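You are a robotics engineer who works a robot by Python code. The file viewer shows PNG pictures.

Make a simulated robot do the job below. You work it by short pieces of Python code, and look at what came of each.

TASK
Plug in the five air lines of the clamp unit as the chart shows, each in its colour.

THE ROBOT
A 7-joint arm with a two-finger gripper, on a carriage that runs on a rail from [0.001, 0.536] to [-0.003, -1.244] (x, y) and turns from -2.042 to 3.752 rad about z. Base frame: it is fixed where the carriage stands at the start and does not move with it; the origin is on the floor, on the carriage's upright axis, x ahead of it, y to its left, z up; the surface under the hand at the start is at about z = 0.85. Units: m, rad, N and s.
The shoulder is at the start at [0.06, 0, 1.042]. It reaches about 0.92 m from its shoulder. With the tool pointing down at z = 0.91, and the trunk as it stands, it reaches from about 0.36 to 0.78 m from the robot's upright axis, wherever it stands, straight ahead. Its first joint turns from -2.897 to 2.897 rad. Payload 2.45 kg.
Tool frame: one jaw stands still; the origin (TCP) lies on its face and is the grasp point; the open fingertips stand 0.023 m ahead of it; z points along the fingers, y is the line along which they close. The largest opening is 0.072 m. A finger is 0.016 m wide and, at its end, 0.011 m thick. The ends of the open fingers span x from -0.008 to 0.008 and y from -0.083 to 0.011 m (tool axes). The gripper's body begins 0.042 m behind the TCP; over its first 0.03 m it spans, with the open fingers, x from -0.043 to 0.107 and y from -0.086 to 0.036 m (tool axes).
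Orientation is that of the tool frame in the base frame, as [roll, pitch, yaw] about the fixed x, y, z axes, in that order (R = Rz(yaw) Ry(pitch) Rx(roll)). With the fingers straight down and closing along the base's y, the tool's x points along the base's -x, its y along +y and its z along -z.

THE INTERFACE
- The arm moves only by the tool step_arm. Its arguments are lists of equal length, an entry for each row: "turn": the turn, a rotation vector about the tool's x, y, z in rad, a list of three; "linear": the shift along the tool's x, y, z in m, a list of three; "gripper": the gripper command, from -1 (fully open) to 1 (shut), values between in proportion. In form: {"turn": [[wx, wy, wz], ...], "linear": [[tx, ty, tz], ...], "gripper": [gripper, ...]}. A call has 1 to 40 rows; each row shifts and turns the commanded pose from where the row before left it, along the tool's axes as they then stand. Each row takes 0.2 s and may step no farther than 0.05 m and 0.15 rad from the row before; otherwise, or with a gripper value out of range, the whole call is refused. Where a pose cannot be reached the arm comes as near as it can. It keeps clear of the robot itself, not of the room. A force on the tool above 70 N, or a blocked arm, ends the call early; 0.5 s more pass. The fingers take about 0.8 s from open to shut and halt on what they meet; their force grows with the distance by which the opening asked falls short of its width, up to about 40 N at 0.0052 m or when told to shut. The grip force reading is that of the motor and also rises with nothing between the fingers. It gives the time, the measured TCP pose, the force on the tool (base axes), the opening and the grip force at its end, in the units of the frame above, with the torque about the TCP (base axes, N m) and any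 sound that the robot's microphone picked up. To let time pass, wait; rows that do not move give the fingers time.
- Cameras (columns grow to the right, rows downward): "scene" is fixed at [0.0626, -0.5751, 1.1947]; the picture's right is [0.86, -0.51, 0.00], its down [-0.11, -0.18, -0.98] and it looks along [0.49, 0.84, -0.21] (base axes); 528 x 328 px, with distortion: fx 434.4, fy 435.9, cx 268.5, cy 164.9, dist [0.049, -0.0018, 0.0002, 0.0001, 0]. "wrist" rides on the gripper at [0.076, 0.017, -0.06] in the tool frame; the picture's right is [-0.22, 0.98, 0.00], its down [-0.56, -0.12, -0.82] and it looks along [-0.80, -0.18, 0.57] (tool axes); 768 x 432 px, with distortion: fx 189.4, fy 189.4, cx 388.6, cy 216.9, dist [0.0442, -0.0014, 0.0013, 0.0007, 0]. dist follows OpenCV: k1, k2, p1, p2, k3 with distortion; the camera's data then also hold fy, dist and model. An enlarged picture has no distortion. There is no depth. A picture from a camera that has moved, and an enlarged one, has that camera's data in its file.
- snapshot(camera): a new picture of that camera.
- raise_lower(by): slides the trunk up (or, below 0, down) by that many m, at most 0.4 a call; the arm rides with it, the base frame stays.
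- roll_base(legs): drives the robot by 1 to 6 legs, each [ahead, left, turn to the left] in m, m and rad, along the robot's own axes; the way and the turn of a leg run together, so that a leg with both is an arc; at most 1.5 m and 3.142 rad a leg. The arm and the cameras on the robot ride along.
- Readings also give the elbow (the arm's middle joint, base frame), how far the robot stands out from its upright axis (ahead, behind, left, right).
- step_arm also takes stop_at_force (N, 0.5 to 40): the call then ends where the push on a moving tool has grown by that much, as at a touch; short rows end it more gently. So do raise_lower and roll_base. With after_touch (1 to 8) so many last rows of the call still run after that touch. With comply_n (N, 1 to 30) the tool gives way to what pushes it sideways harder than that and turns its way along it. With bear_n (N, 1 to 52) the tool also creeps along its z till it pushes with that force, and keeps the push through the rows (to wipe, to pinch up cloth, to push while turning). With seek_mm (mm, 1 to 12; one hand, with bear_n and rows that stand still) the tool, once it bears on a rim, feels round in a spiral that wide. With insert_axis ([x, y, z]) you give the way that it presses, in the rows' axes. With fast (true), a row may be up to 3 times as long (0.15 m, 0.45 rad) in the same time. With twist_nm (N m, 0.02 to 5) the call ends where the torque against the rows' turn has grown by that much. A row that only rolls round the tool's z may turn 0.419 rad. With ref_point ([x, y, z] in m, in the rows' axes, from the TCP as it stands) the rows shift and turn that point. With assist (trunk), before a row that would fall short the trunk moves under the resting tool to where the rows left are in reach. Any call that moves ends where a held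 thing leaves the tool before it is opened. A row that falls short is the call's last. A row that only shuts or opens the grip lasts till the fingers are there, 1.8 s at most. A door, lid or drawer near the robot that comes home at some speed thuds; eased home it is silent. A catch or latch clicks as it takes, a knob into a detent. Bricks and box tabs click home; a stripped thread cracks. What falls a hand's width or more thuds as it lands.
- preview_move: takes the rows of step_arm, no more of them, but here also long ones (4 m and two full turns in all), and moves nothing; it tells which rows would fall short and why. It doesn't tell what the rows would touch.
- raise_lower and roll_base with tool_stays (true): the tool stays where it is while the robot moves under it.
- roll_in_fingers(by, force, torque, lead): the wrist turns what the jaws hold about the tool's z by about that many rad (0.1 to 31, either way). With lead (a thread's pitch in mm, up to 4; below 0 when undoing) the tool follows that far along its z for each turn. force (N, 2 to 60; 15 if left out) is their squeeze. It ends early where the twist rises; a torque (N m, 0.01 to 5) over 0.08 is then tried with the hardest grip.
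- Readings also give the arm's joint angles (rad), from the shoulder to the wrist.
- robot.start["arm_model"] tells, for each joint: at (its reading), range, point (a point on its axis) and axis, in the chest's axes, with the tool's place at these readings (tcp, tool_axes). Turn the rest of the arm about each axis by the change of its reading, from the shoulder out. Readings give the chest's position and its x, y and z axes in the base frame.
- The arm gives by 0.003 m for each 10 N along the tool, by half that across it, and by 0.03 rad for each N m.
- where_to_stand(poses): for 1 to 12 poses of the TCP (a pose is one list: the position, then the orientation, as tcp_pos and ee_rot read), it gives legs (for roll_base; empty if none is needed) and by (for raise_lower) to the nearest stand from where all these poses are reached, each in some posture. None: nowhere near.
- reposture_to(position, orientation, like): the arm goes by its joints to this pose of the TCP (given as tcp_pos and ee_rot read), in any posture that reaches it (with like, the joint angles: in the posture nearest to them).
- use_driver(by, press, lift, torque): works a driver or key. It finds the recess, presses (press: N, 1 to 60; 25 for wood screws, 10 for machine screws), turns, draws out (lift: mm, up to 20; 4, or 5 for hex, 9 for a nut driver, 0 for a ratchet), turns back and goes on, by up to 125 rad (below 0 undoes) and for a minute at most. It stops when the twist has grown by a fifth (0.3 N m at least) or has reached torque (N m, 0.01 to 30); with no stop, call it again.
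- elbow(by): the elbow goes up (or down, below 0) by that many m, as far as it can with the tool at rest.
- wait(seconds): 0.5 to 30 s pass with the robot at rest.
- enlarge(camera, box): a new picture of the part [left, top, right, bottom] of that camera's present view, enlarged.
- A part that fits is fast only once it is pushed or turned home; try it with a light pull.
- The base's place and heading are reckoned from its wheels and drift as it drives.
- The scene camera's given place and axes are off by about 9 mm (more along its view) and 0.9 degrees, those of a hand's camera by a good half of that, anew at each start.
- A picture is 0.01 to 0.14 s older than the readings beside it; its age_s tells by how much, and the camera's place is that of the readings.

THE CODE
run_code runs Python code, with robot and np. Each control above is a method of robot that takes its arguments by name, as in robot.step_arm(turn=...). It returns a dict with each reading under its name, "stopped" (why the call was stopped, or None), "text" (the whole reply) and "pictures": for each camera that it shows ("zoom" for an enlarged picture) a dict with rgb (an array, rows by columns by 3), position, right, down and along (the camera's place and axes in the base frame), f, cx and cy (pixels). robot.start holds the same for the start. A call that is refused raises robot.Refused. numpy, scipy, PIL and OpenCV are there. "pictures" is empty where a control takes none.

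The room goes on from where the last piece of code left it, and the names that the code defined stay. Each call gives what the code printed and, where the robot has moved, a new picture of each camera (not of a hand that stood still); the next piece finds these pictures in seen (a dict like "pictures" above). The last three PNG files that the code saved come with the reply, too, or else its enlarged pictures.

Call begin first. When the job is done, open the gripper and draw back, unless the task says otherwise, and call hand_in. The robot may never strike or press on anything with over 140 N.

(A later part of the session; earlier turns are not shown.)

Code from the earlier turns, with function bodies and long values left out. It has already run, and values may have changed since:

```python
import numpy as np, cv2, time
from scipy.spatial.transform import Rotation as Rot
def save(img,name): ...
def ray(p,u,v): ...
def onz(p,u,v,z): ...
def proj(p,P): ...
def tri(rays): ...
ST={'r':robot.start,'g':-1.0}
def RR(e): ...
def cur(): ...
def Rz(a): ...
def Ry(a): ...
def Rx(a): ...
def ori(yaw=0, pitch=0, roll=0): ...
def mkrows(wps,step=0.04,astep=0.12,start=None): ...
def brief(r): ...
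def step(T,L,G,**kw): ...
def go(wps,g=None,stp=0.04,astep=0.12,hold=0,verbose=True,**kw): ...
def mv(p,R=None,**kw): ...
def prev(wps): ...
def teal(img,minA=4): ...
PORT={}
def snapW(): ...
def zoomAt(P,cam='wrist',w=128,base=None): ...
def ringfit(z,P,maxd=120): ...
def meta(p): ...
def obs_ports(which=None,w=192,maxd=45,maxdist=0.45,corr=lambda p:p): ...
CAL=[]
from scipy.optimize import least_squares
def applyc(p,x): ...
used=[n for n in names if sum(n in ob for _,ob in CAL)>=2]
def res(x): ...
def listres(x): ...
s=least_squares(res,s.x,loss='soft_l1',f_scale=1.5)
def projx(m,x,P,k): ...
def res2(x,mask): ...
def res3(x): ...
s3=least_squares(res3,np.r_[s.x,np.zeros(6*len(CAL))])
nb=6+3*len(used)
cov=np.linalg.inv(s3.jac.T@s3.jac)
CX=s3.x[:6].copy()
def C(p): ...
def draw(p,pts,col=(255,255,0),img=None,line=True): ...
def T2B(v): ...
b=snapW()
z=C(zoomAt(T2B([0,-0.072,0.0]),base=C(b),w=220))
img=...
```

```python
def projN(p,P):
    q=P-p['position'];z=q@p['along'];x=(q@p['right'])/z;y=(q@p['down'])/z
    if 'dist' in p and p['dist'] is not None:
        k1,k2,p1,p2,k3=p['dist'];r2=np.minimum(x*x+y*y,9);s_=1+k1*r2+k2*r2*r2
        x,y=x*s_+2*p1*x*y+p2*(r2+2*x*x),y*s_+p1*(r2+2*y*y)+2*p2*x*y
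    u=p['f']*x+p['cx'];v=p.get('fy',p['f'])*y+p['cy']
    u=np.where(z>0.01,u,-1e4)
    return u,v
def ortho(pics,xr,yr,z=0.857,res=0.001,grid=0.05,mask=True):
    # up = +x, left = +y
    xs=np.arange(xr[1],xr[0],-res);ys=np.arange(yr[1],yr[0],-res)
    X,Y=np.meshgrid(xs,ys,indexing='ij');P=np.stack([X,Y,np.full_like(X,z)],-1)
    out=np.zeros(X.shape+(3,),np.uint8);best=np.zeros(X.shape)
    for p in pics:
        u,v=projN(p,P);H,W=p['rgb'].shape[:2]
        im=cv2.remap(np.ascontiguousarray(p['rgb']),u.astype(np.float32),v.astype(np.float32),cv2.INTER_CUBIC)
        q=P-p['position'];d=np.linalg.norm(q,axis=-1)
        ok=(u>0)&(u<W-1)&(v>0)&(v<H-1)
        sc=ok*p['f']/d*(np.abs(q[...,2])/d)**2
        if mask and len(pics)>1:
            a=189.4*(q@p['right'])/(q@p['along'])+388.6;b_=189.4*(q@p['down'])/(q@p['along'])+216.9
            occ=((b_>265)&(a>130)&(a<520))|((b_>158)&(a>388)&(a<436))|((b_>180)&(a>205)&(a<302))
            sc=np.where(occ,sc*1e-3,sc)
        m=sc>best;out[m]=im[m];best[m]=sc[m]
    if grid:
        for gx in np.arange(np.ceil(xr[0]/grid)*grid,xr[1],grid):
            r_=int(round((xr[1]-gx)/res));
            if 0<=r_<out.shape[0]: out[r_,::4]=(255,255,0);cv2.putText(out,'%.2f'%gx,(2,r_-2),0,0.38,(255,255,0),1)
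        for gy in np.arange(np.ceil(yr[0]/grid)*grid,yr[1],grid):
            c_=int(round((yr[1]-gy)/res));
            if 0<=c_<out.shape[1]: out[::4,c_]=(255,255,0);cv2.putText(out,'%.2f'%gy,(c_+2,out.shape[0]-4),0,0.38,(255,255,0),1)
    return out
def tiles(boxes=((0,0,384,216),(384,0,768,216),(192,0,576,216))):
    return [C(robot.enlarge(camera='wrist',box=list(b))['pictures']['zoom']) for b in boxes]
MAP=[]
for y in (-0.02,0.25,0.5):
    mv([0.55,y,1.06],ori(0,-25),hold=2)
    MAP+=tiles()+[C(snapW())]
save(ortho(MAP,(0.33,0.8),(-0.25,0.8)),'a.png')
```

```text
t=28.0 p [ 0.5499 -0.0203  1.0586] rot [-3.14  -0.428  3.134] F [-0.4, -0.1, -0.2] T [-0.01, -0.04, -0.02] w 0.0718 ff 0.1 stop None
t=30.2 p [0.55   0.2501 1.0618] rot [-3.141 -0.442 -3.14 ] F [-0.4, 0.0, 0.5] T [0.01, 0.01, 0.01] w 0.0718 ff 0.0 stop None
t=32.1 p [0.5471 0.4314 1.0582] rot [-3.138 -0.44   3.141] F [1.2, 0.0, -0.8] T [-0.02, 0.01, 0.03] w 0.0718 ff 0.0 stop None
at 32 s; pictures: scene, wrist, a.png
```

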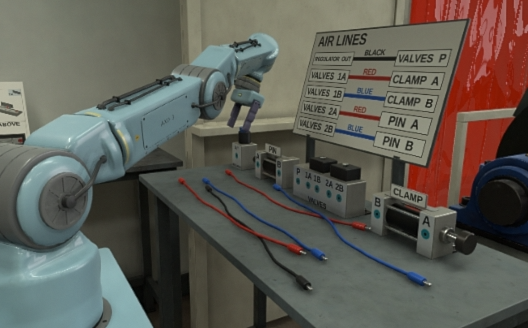

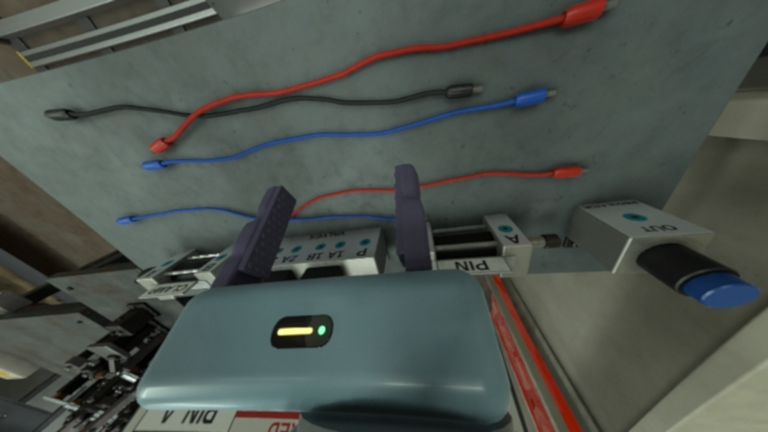

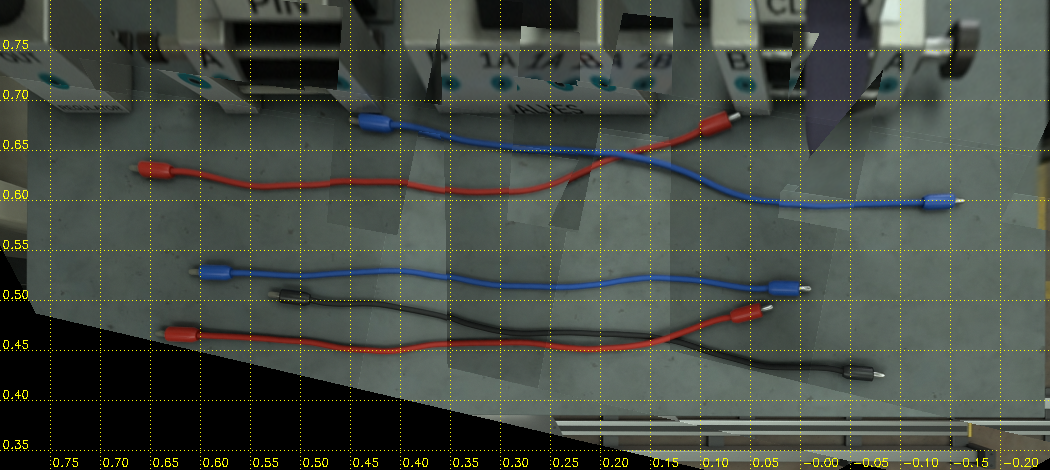

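```python
mv([0.56,0.3,0.97],ori(0,10),hold=2)
A1=C(zoomAt([0.70,0.36,0.94],w=384));save(A1['rgb'],'a.png')
mv([0.58,0.20,1.05],ori(25,5),hold=2)
A2=C(zoomAt([0.70,0.36,0.94],w=384));save(A2['rgb'],'b.png')
A3=robot.enlarge(camera='scene',box=[225,120,375,225])['pictures']['zoom'];save(A3['rgb'],'c.png')
```

```text
t=34.6 p [0.5623 0.2985 0.97  ] rot [-3.141  0.176 -3.138] F [0.4, 0.4, 0.4] T [0.01, -0.03, -0.02] w 0.0718 ff 0.0 stop None
t=36.1 p [0.5768 0.2    1.0492] rot [ 3.137  0.092 -2.707] F [-0.2, -0.2, -0.1] T [-0.02, -0.04, 0.03] w 0.0718 ff 0.0 stop None
at 36 s; pictures: scene, wrist, a.png, b.png, c.png
```

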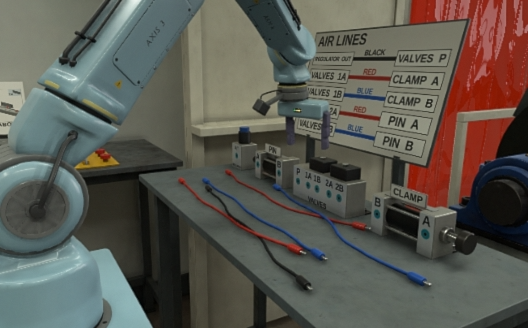

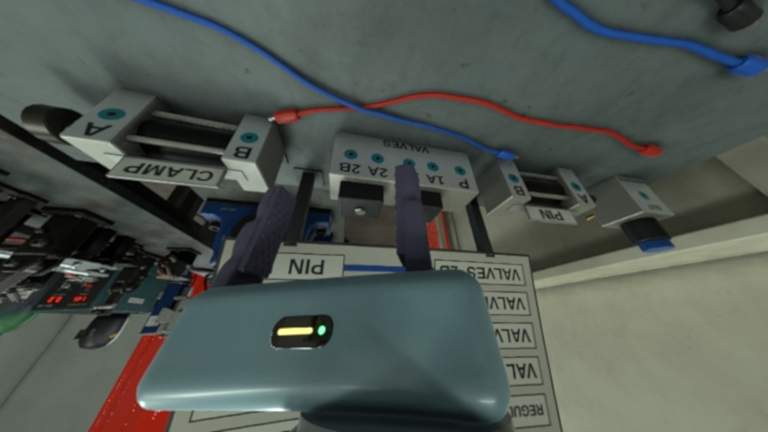

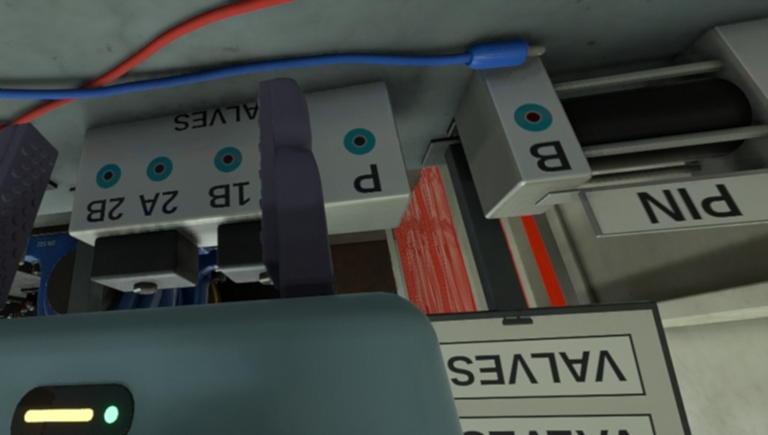

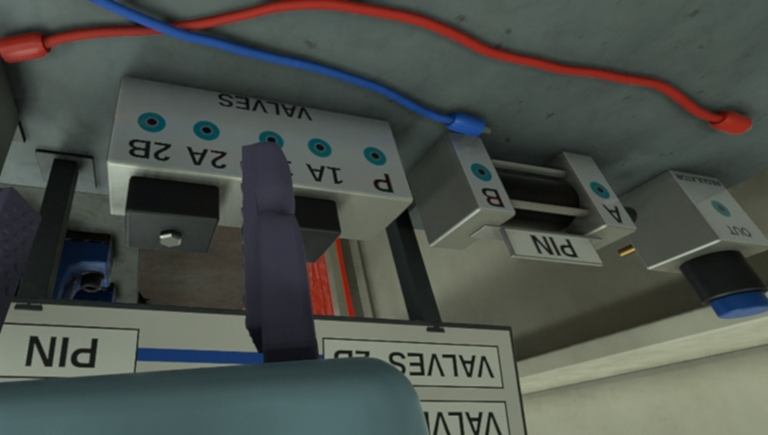

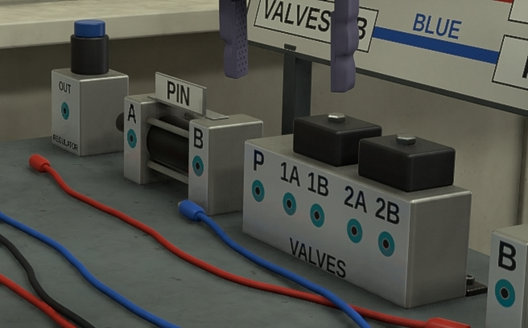

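```python
def onx(p,u,v,x):
    o,d=ray(p,u,v); return o+d*(x-o[0])/d[0]
for nm,a,b in [('valve top corner P',(410,194),(412,200)),('valve bottom P',(386,82),(388,123)),('sol2 top front -y',(91,278),(127,214)),('sol2 top front +y',(180,272),(216,222)),('bolt',(146,287),(171,239)),('PIN label top -y',(597,236),(514,256)),('PIN label bot',(582,190),(501,228)),('PB top -y',(523,181),(480,208)),('PB top back',(486,217),(432,245)),('chart corner',(656,302),(511,327)),('blue tip',(546,51),(490,131))]:
    P,e=tri([ray(A1,*a),ray(A2,*b)]);print(nm,P,np.array(e))
for nm,a in [('valve bot',(386,82)),('valve top',(410,194))]: print(nm,onx(A1,*a,0.6915))
print(onx(A2,720,208,0.6915),onx(A2,766,246,0.6915),onx(A2,724,181,0.6915))
```

```text
valve top corner P [0.695  0.3649 0.9304] [0.0005 0.0005]
valve bottom P [0.6957 0.3661 0.8487] [0.0002 0.0002]
sol2 top front -y [0.7046 0.1607 0.9611] [0.0014 0.0014]
sol2 top front +y [0.7094 0.2193 0.9594] [0.0008 0.0008]
bolt [0.724  0.1903 0.9654] [0.0007 0.0007]
PIN label top -y [0.7103 0.4571 0.9609] [0.001 0.001]
PIN label bot [0.7138 0.4612 0.9324] [0.0005 0.0005]
PB top -y [0.6941 0.4237 0.9307] [0.0006 0.0006]
PB top back [0.749  0.4216 0.9322] [0.0008 0.0008]
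chart corner [0.7932 0.5242 0.9884] [0.0006 0.0006]
blue tip [0.6816 0.4533 0.8556] [0.0001 0.0001]
valve bot [0.6915 0.365  0.8517]
valve top [0.6915 0.3639 0.9313]
[0.6915 0.7049 0.8965] [0.6915 0.7277 0.9361] [0.6915 0.7451 0.8574]
at 36 s; pictures: none, as the robot has not moved
```

```python
mv([0.5,-0.05,1.10],ori(-40,0),hold=2)
z=zoomAt(T2B([0.02,0,-0.07]),cam='scene',w=250)
img=np.ascontiguousarray(z['rgb']).copy()
img=cv2.resize(img,None,fx=2,fy=2,interpolation=cv2.INTER_CUBIC)
z2=dict(z);z2['f']*=2;z2['cx']=z['cx']*2+.5;z2['cy']=z['cy']*2+.5;z2['rgb']=img
for y in (-0.086,):
    img=draw(z2,[T2B(v) for v in [(-0.043,y,-0.042),(0.107,y,-0.042),(0.107,y,-0.072),(-0.043,y,-0.072),(-0.043,y,-0.042)]],img=img)
img=draw(z2,[T2B(v) for v in [(-0.008,-0.083,0.023),(0.008,-0.083,0.023)]],img=img)
img=draw(z2,[T2B(v) for v in [(-0.043,0,-0.042),(0.107,0,-0.042),(0.107,0,-0.072),(-0.043,0,-0.072),(-0.043,0,-0.042)]],img=img,col=(255,0,0))
save(img,'a.png')
```

```text
t=38.6 p [ 0.5006 -0.0509  1.1007] rot [3.139 0.    2.44 ] F [-0.8, -0.5, -0.9] T [-0.03, 0.0, 0.0] w 0.0718 ff 0.1 stop None
at 39 s; pictures: scene, wrist, a.png
```

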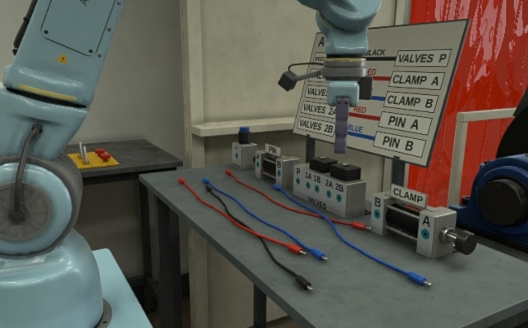

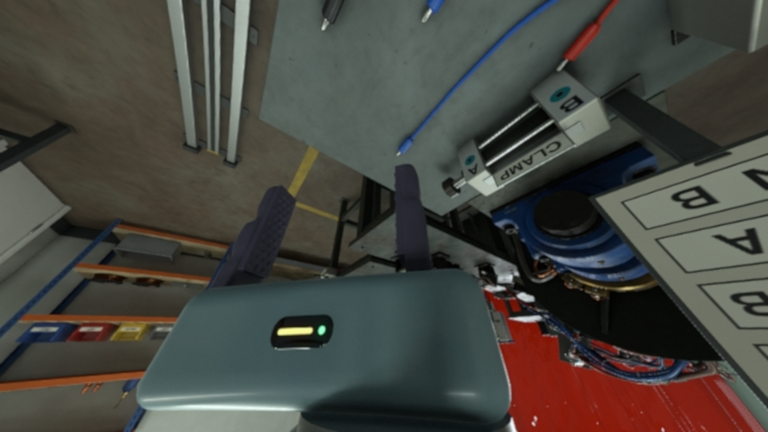

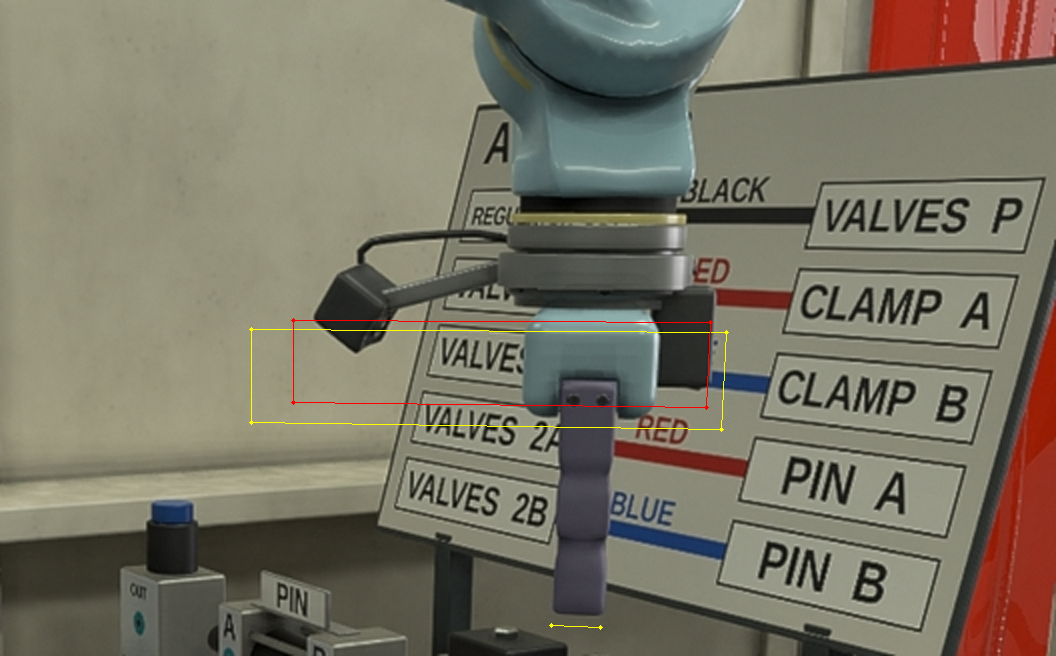

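```python
r=robot.roll_base(legs=[[0,0.22,0]]);ST['r']=r;print(r['text'])
mv([0.58,0.30,0.97],ori(0,10),hold=2)
def portcheck(which=None,**kw):
    ob=obs_ports(which,corr=C,**kw);out={}
    for n,(m,uv,e) in ob.items():
        P=onx(C(m),*uv,PORT[n][0]);out[n]=P;print(n,P,(P-PORT[n])*1000)
    return out
portcheck();
```

```text
t: 40.5
tcp_pos: [0.5006, 0.1697, 1.1]
ee_rot: [3.141, 0.003, 2.446]
wrist_force: [-0.5, -0.2, 0.1]
ft_torque: [0.0, 0.01, 0.03]
width: 0.0718
finger_force: 0.0
joint angles: [0.185, 0.279, 0.087, 1.855, -0.353, 1.183, 0.29]
elbow: [0.2077, 0.1916, 1.4218]
trunk travel left (down, up): [-0.525, 0.065]
robot x, y, heading: [0.0043, 0.2173, 0.005]
stands out: [0.558, 0.228, 0.529, 1.672]
chest position: [0.0008, 0.2178, 1.0422]
chest axes: [[1.0, 0.0037, -0.0001], [-0.0037, 1.0, -0.0001], [0.0001, 0.0001, 1.0]]
t=43.2 p [0.5825 0.2974 0.9713] rot [-3.141  0.173  3.138] F [-0.5, -0.3, -0.7] T [0.04, 0.03, -0.03] w 0.0718 ff 0.1 stop None
PA [0.6915 0.5595 0.8949] [ 0.     -2.5324 -0.5918]
PB [0.6916 0.4367 0.8943] [ 0.     -1.7781 -0.5933]
P [0.6916 0.3402 0.8938] [ 0.     -1.3962 -0.6928]
1B [0.6915 0.2563 0.8936] [ 0.     -1.2243 -0.7172]
2A [0.6914 0.2084 0.8934] [ 0.     -1.1172 -0.7884]
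2B [0.6915 0.1703 0.8932] [ 0.     -1.1673 -0.7541]
CB [0.6908 0.0466 0.8932] [ 0.     -0.7254 -0.8614]
at 43 s; pictures: scene, wrist, 127_zoom.png, 128_zoom.png, 129_zoom.png
```

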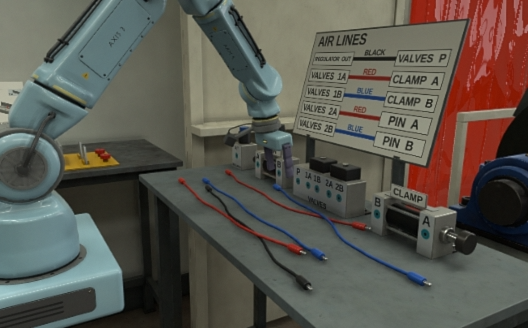

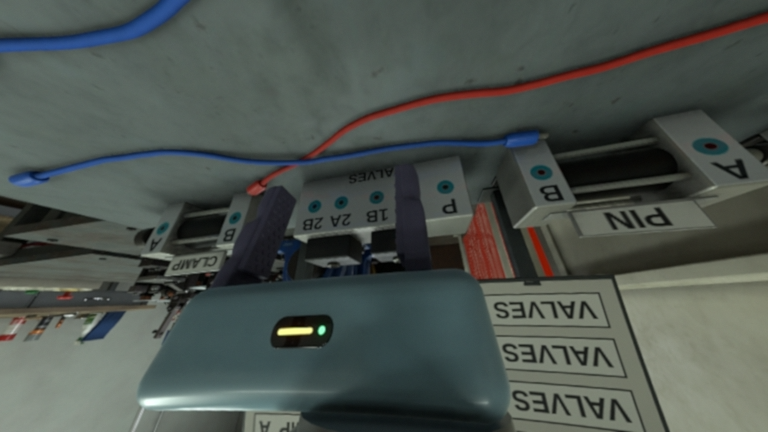

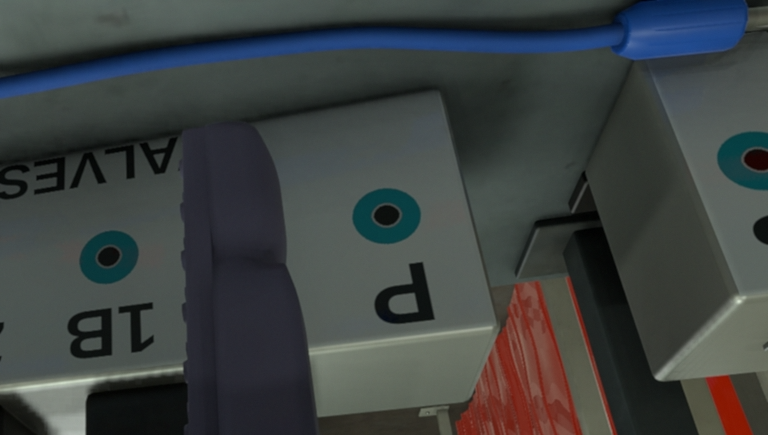

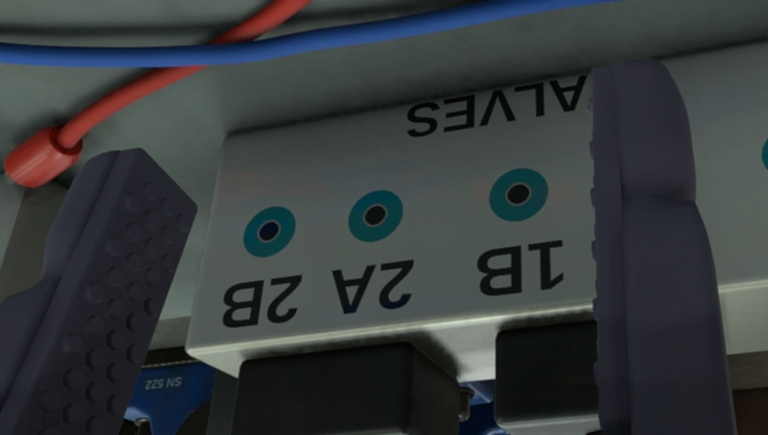

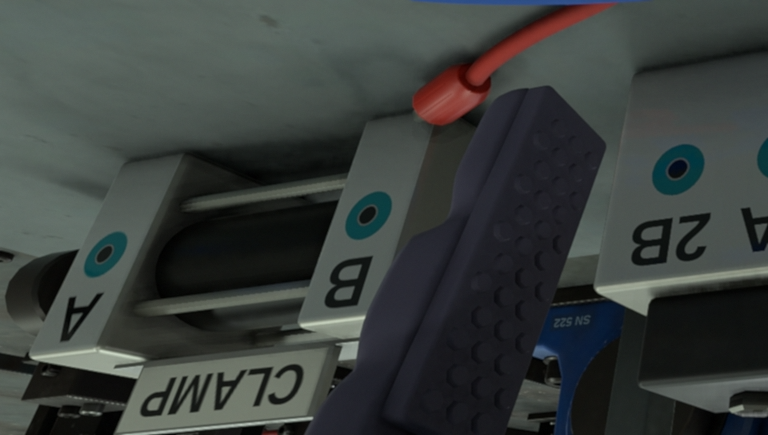

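```python
def gcmd(w): return float(np.clip(1-2*w/0.072,-1,1))
def grip(g,n=1,**kw):
    r=step([[0,0,0]]*n,[[0,0,0]]*n,[g]*n,**kw);brief(r);return r
mv([0.572,0.30,0.90],ori(-90,0),g=gcmd(0.02),hold=2)
r=mv([0.572,0.30,0.868],ori(-90,0),stp=0.002,stop_at_force=3)
print(r['text'])
r=robot.wait(seconds=0.5);ST['r']=r;brief(r)
mv([0.572,0.30,0.93],ori(-90,0),hold=1)
```

```text
t=46.6 p [0.5706 0.3009 0.8989] rot [ 3.138 -0.004  1.569] F [0.7, -0.6, 0.2] T [-0.01, -0.02, 0.01] w 0.0196 ff 0.0 stop None
t=50.1 p [0.5713 0.2996 0.8728] rot [ 3.14  -0.004  1.569] F [0.2, 0.2, -0.2] T [0.01, 0.0, -0.01] w 0.0196 ff 0.1 stop stopped in row 15: the force on the tool changed by as much as was asked; the commanded pose now lies on the row's line, as far along as the tool got
t: 50.1
tcp_pos: [0.5713, 0.2996, 0.8728]
ee_rot: [3.14, -0.004, 1.569]
wrist_force: [0.2, 0.2, -0.2]
ft_torque: [0.01, 0.0, -0.01]
width: 0.0196
finger_force: 0.1
joint angles: [-0.271, 0.775, -0.164, 1.803, 0.042, 0.672, 1.374]
elbow: [0.3654, 0.2978, 1.3072]
joints allow a turn about the tool's z of: [3.491, -5.236]
trunk travel left (down, up): [-0.525, 0.065]
robot x, y, heading: [0.0011, 0.2186, 0.002]
stands out: [0.622, 0.228, 0.529, 1.673]
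chest position: [0.001, 0.2188, 1.0412]
chest axes: [[1.0, 0.0037, 0.0], [-0.0037, 1.0, 0.0], [0.0, 0.0, 1.0]]
stopped in row 15: the force on the tool changed by as much as was asked; the commanded pose now lies on the row's line, as far along as the tool got
t=50.6 p [0.5715 0.2994 0.8734] rot [ 3.138 -0.004  1.569] F [0.4, -0.4, 0.1] T [-0.02, 0.01, -0.01] w 0.0196 ff 0.0 stop None
t=52.4 p [0.5728 0.301  0.9308] rot [-3.139  0.005  1.58 ] F [-0.1, -0.5, 0.7] T [-0.05, -0.01, 0.04] w 0.0196 ff 0.1 stop None
at 52 s; pictures: scene, wrist
```

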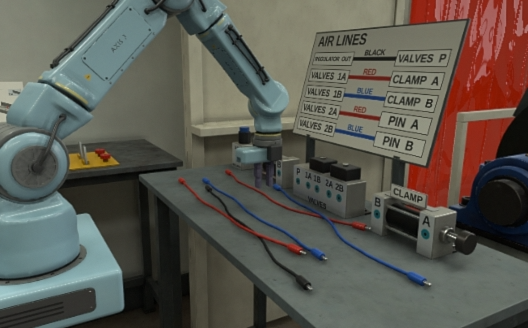

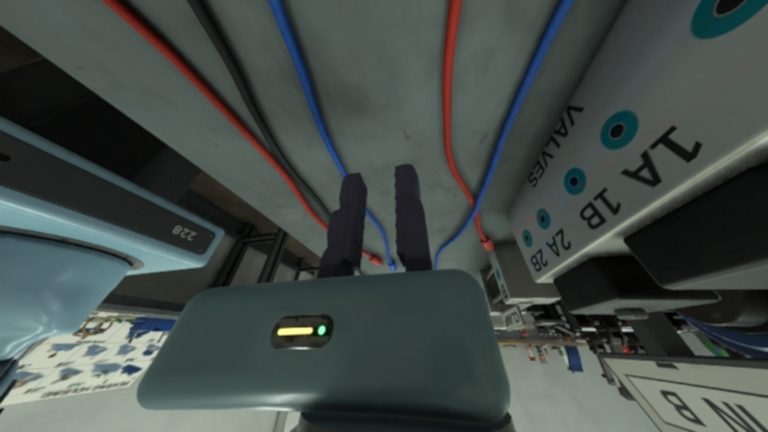

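```python
ZT=0.850
def orr(yaw,pitch=0,lean=0):
    # lean: fingers point toward +x base (hand leans back to the robot)
    return Ry(-np.radians(lean))@ori(yaw,pitch)
mv([0.645,0.29,0.97],orr(-90,0,8),hold=2)
pics=tiles(((192,0,576,216),))
save(ortho(pics,(0.58,0.72),(0.15,0.38),z=0.8535,res=0.00025,grid=0.02),'a.png')
```

```text
t=53.8 p [0.645  0.2878 0.9693] rot [ 3.009 -0.002  1.569] F [-0.2, 0.7, 0.7] T [0.01, 0.01, -0.04] w 0.0196 ff 0.1 stop None
at 54 s; pictures: scene, wrist, a.png
```

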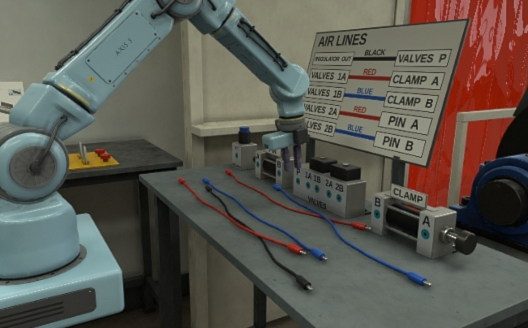

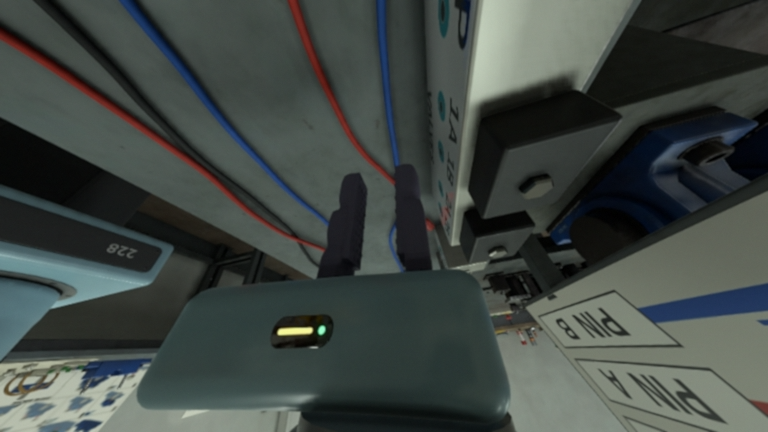

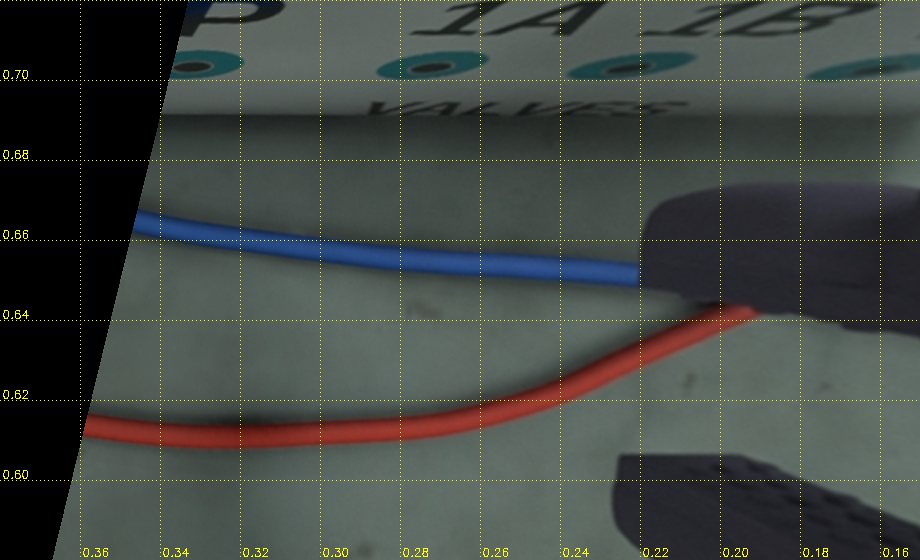

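```python
def ontool(p,u,v,ax,val):
    o,d=ray(p,u,v);P,R=cur();o=R.T@(o-P);d=R.T@d
    return o+d*(val-o[ax])/d[ax]
w=C(seen['wrist'])
for uv in [(465,270),(484,290),(495,330),(510,395),(495,422),(200,290),(138,395),(160,408)]:
    print(uv,ontool(w,*uv,0,0.019))
```

```text
(465, 270) [ 0.019   0.0252 -0.0422]
(484, 290) [ 0.019   0.0289 -0.0482]
(495, 330) [ 0.019   0.0288 -0.058 ]
(510, 395) [ 0.019   0.0279 -0.0698]
(495, 422) [ 0.019   0.0235 -0.074 ]
(200, 290) [ 0.019  -0.076  -0.0418]
(138, 395) [ 0.019  -0.0762 -0.0712]
(160, 408) [ 0.019  -0.0658 -0.0739]
at 54 s; pictures: none, as the robot has not moved
```

```python
def at(Q,R,tp): return np.array(Q,float)-R@np.array(tp,float)
def settle(p,R,n=2,tol=0.0008,**kw):
    for i in range(n):
        pc,Rc=cur()
        if np.linalg.norm(pc-p)<tol and np.linalg.norm(Rot.from_matrix(Rc.T@R).as_rotvec())<0.008: break
        mv(p,R,hold=2,verbose=False,**kw)
    brief(ST['r'])
R=orr(-90,0,4)
p=at([0.6595,0.28,0.92],R,[0,0,0.023])
mv(p,R,g=gcmd(0.013),hold=2);settle(p,R)
r=mv(at([0.6595,0.28,0.862],R,[0,0,0.023]),R,stp=0.005,stop_at_force=3)
```

```text
t=54.7 p [0.6576 0.2811 0.9446] rot [3.068 0.002 1.569] F [-0.2, -0.2, -0.6] T [-0.01, -0.01, 0.01] w 0.0126 ff 0.1 stop None
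t=56.1 p [0.6582 0.2792 0.9432] rot [3.073 0.    1.57 ] F [-0.5, 0.0, 0.2] T [0.0, 0.0, -0.01] w 0.0126 ff 0.0 stop None
t=58.9 p [0.6543 0.2797 0.8838] rot [3.073 0.    1.57 ] F [0.5, -0.3, 0.1] T [0.02, 0.01, 0.0] w 0.0126 ff 0.1 stop None
at 59 s; pictures: scene, wrist
```

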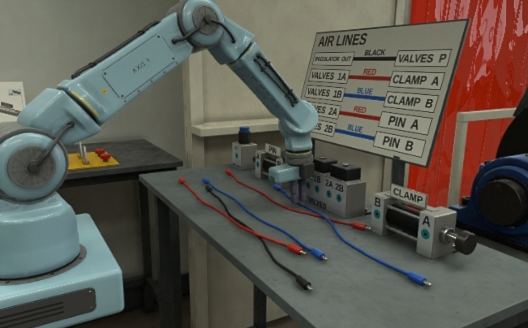

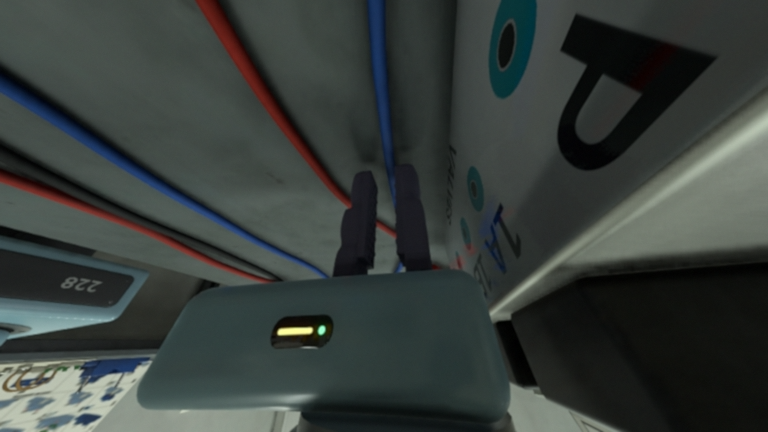

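```python
r=grip(ST['g'],3);print(r['text'])
z=C(zoomAt(T2B([0,0,0.01]),w=200));save(z['rgb'],'a.png')
z=zoomAt(T2B([0,0,-0.02]),cam='scene',w=110);save(z['rgb'],'b.png')
```

```text
t=59.6 p [0.6542 0.2796 0.8841] rot [3.073 0.    1.57 ] F [0.2, 0.5, 0.6] T [-0.02, -0.03, 0.0] w 0.0126 ff 0.1 stop None
t: 59.6
tcp_pos: [0.6542, 0.2796, 0.8841]
ee_rot: [3.073, 0.0, 1.57]
wrist_force: [0.2, 0.5, 0.6]
mean force: [-0.07, 0.16, -0.12]
ft_torque: [-0.02, -0.03, 0.0]
width: 0.0126
finger_force: 0.1
joint angles: [-0.222, 0.88, -0.195, 1.511, 0.009, 0.819, 1.299]
elbow: [0.3903, 0.2859, 1.2716]
joints allow a turn about the tool's z of: [3.316, -5.061]
trunk travel left (down, up): [-0.525, 0.065]
robot x, y, heading: [0.0011, 0.2187, 0.002]
stands out: [0.696, 0.228, 0.529, 1.673]
chest position: [0.001, 0.2188, 1.0412]
chest axes: [[1.0, 0.0037, 0.0], [-0.0037, 1.0, 0.0], [0.0, 0.0, 1.0]]
at 60 s; pictures: scene, wrist, a.png, b.png
```

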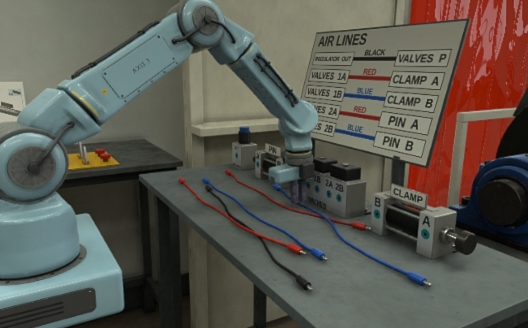

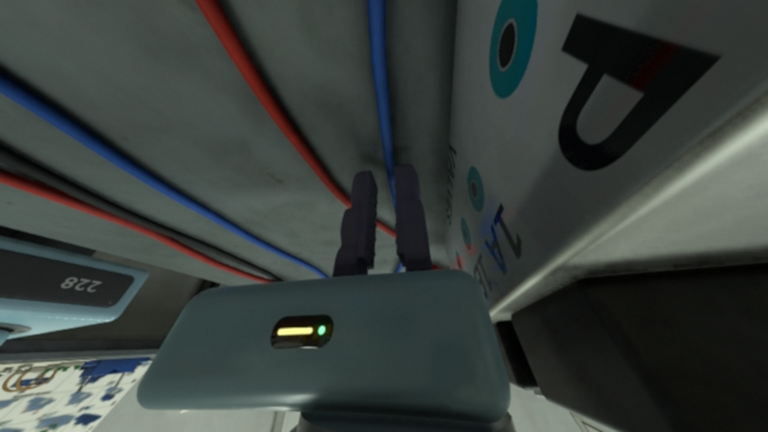

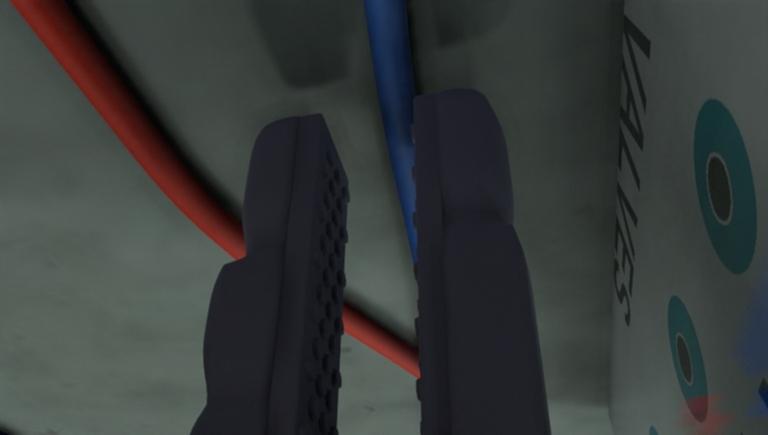

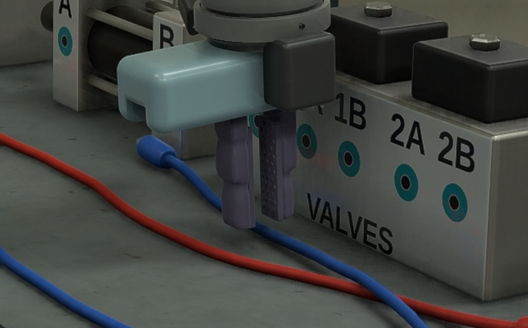

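```python
p=at([0.6595,0.28,0.861],R,[0,0,0.023]);settle(p,R,n=3)
r=mv(at([0.6595,0.28,0.848],R,[0,0,0.023]),R,stp=0.002,stop_at_force=3)
z=C(zoomAt(T2B([0,0,0.01]),w=200));save(z['rgb'],'a.png')
```

```text
t=61.7 p [0.659  0.2801 0.8837] rot [3.073 0.001 1.57 ] F [-0.3, 0.0, 0.4] T [0.0, 0.0, 0.0] w 0.0126 ff 0.0 stop None
t=63.6 p [0.6572 0.2802 0.8755] rot [ 3.067 -0.007  1.57 ] F [0.0, 0.3, 0.5] T [-0.04, 0.03, -0.02] w 0.0126 ff 0.0 stop stopped in row 7: the force on the tool changed by as much as was asked; the commanded pose now lies on the row's line, as far along as the tool got
at 64 s; pictures: scene, wrist, a.png
```

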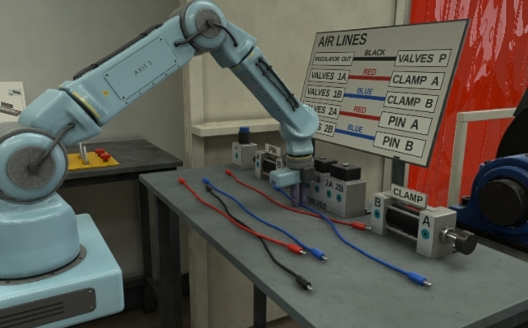

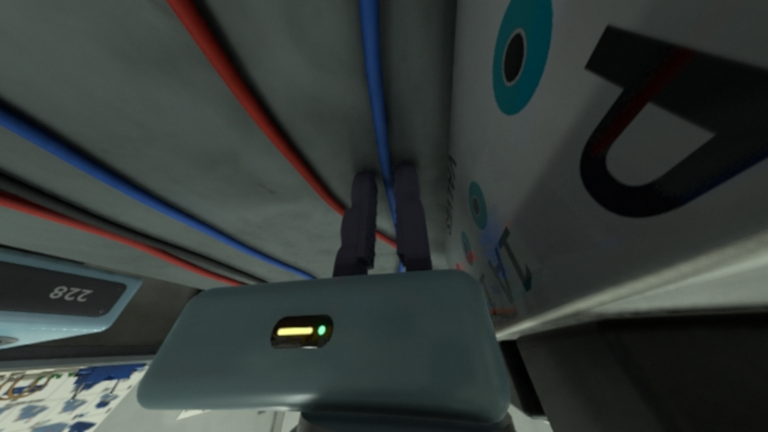

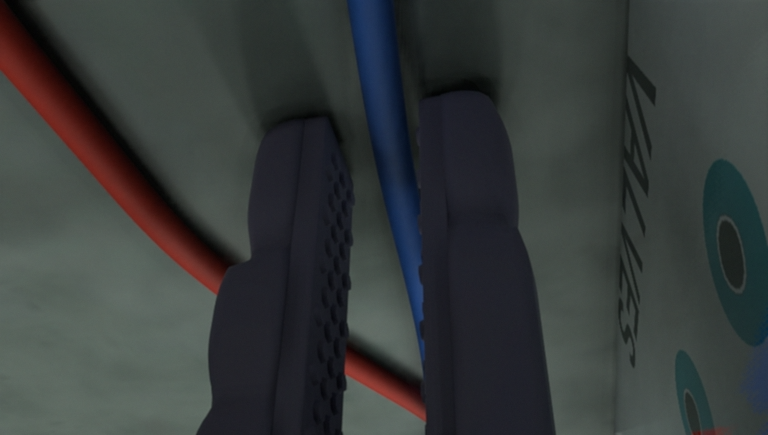

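```python
grip(gcmd(0.002),3)
p,_=cur()
go([(p+[-0.005,0,0.02],R),(p+[-0.04,-0.01,0.08],R)],stp=0.012,hold=2)
z=zoomAt(T2B([0,0,0.02]),cam='scene',w=160);save(z['rgb'],'b.png')
```

```text
t=64.8 p [0.6572 0.2802 0.8755] rot [ 3.068 -0.008  1.567] F [-0.5, -0.6, 0.6] T [0.03, 0.02, -0.02] w 0.0052 ff 12.3 stop None
t=66.9 p [0.617  0.2688 0.9544] rot [3.074 0.001 1.565] F [-0.2, 0.8, 0.1] T [0.01, 0.0, 0.0] w 0.0052 ff 12.6 stop None
at 67 s; pictures: scene, wrist, b.png
```

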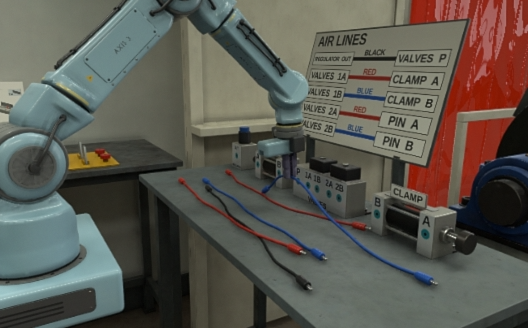

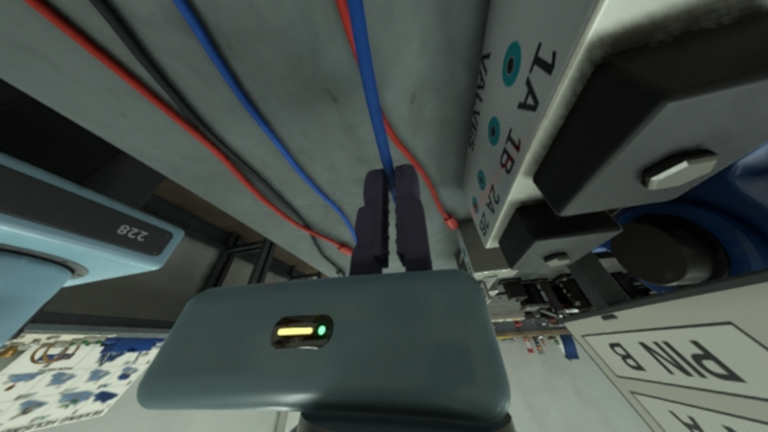

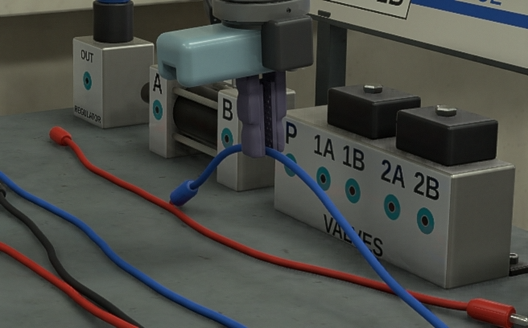

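```python
R=orr(-90,0,0)
go([([0.572,0.27,0.95],R),([0.572,0.27,0.879],R)],stp=0.012,hold=2)
grip(gcmd(0.018),2)
mv([0.572,0.27,0.97],R,stp=0.02)
mv([0.55,0.25,1.06],ori(0,-20),g=-1,hold=2)
def topmap(xr=(0.36,0.76),yr=(-0.2,0.8),res=0.001,name='a.png',extra=[]):
    pics=tiles()+[C(snapW())]
    save(ortho(pics+extra,xr,yr,res=res),name);return pics
pics=topmap()
```

```text
t=69.7 p [0.5737 0.2711 0.8803] rot [3.138 0.    1.576] F [-0.1, 0.5, -0.1] T [0.01, 0.01, -0.01] w 0.0052 ff 12.4 stop None
t=70.5 p [0.5736 0.2711 0.8804] rot [3.139 0.    1.576] F [0.0, 0.3, -0.6] T [0.02, -0.02, 0.01] w 0.0182 ff 0.0 stop None
t=72.0 p [0.5724 0.2685 0.9688] rot [3.139 0.    1.576] F [0.1, 0.2, -0.1] T [0.01, -0.01, 0.02] w 0.0182 ff 0.1 stop None
t=75.4 p [0.5497 0.2509 1.0608] rot [-3.139 -0.352  3.14 ] F [0.1, 0.0, 0.2] T [-0.03, 0.0, -0.01] w 0.0718 ff 0.1 stop None
at 75 s; pictures: scene, wrist, a.png
```

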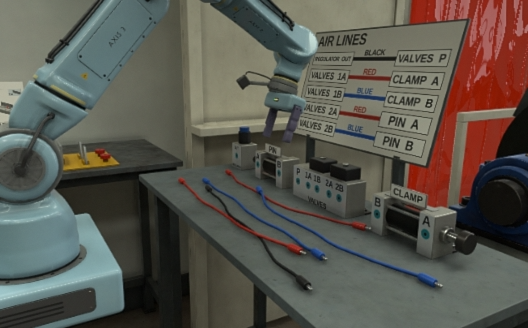

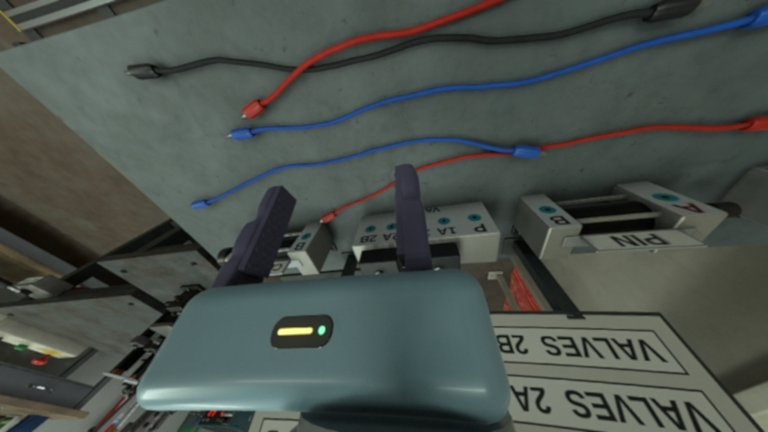

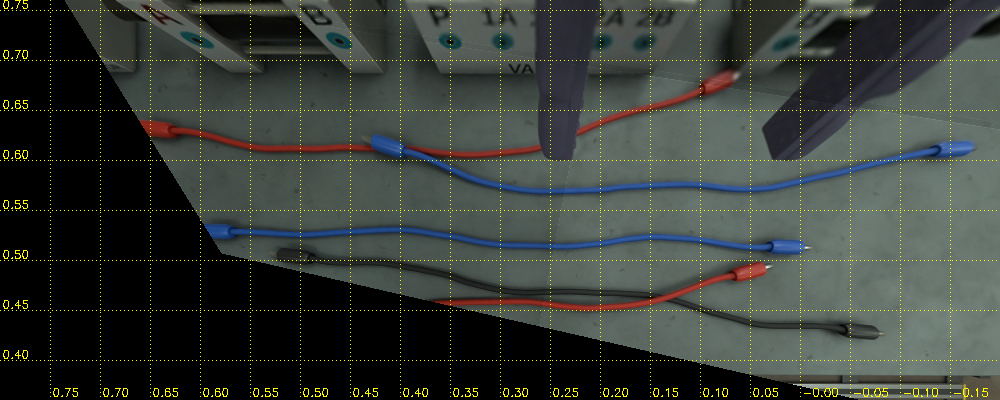

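```python
mv([0.60,-0.13,0.98],ori(-80,-25),g=gcmd(0.04),hold=2)
Q=np.array([0.612,-0.152,0.858])
z1=C(zoomAt(Q,base=C(snapW()),w=160));save(z1['rgb'],'a.png')
save(ortho([z1],(0.58,0.64),(-0.20,-0.10),z=0.858,res=0.0001,grid=0.01),'b.png')
print(z1['position'])
```

```text
t=78.5 p [ 0.5978 -0.1285  0.9813] rot [-3.138 -0.438  1.745] F [-0.4, 0.3, -0.3] T [0.0, 0.01, 0.0] w 0.0399 ff 0.2 stop None
[ 0.6057 -0.0812  1.072 ]
at 79 s; pictures: scene, wrist, a.png, b.png
```

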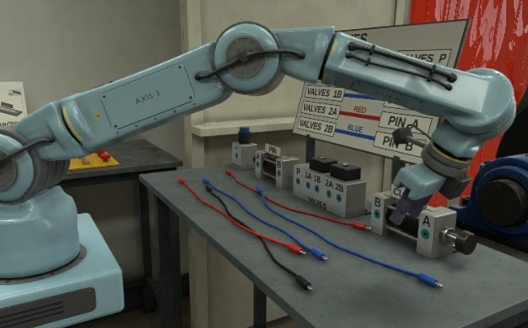

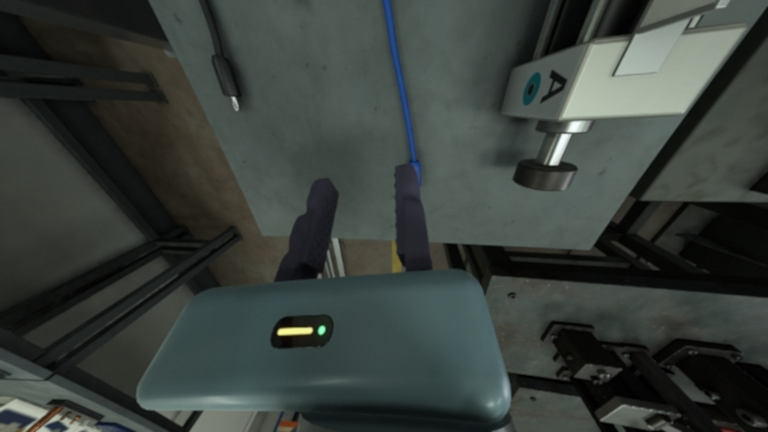

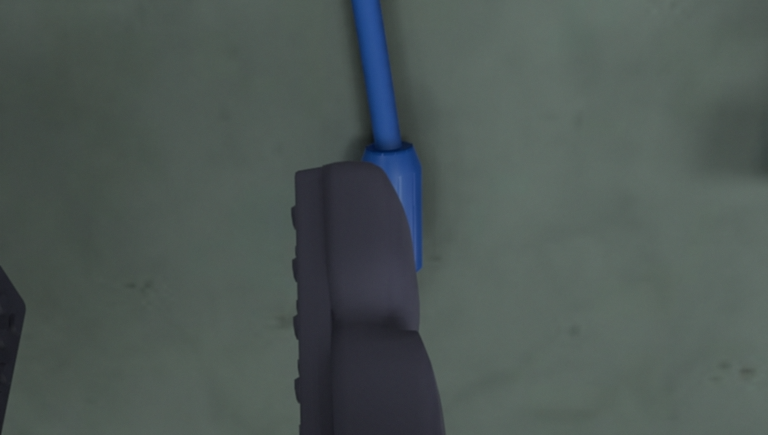

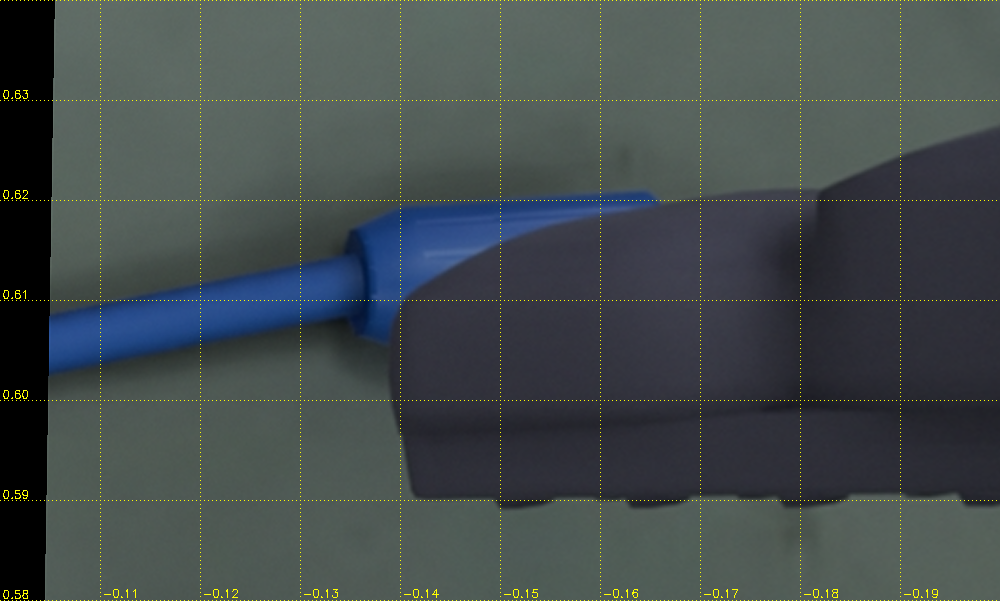

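```python
def fwd(yaw): return np.array([np.cos(np.radians(yaw)),np.sin(np.radians(yaw)),0])
def lft(yaw): return fwd(yaw+90)
def lookplug(Q,yaw,h=0.075,pitch=-5,ahead=0.02,w=170,side=0.0):
    Q=np.array([Q[0],Q[1],0.858])
    mv(Q+ahead*fwd(yaw)+side*lft(yaw)+[0,0,h],ori(yaw,pitch),hold=2)
    z1=C(zoomAt(Q,base=C(snapW()),w=w));save(z1['rgb'],'a.png')
    x0=round(Q[0],2);y0=round(Q[1],2)
    save(ortho([z1],(x0-0.03,x0+0.03),(y0-0.05,y0+0.05),z=0.858,res=0.0001,grid=0.01),'b.png')
    return z1
z1=lookplug([0.612,-0.152],-85);print(z1['position'])
```

```text
t=79.9 p [ 0.6158 -0.1726  0.9333] rot [ 3.139 -0.088  1.651] F [-0.1, -1.1, 0.0] T [0.01, -0.02, 0.01] w 0.0399 ff 0.0 stop None
[ 0.6245 -0.0985  1.0026]
at 80 s; pictures: scene, wrist, a.png, b.png
```

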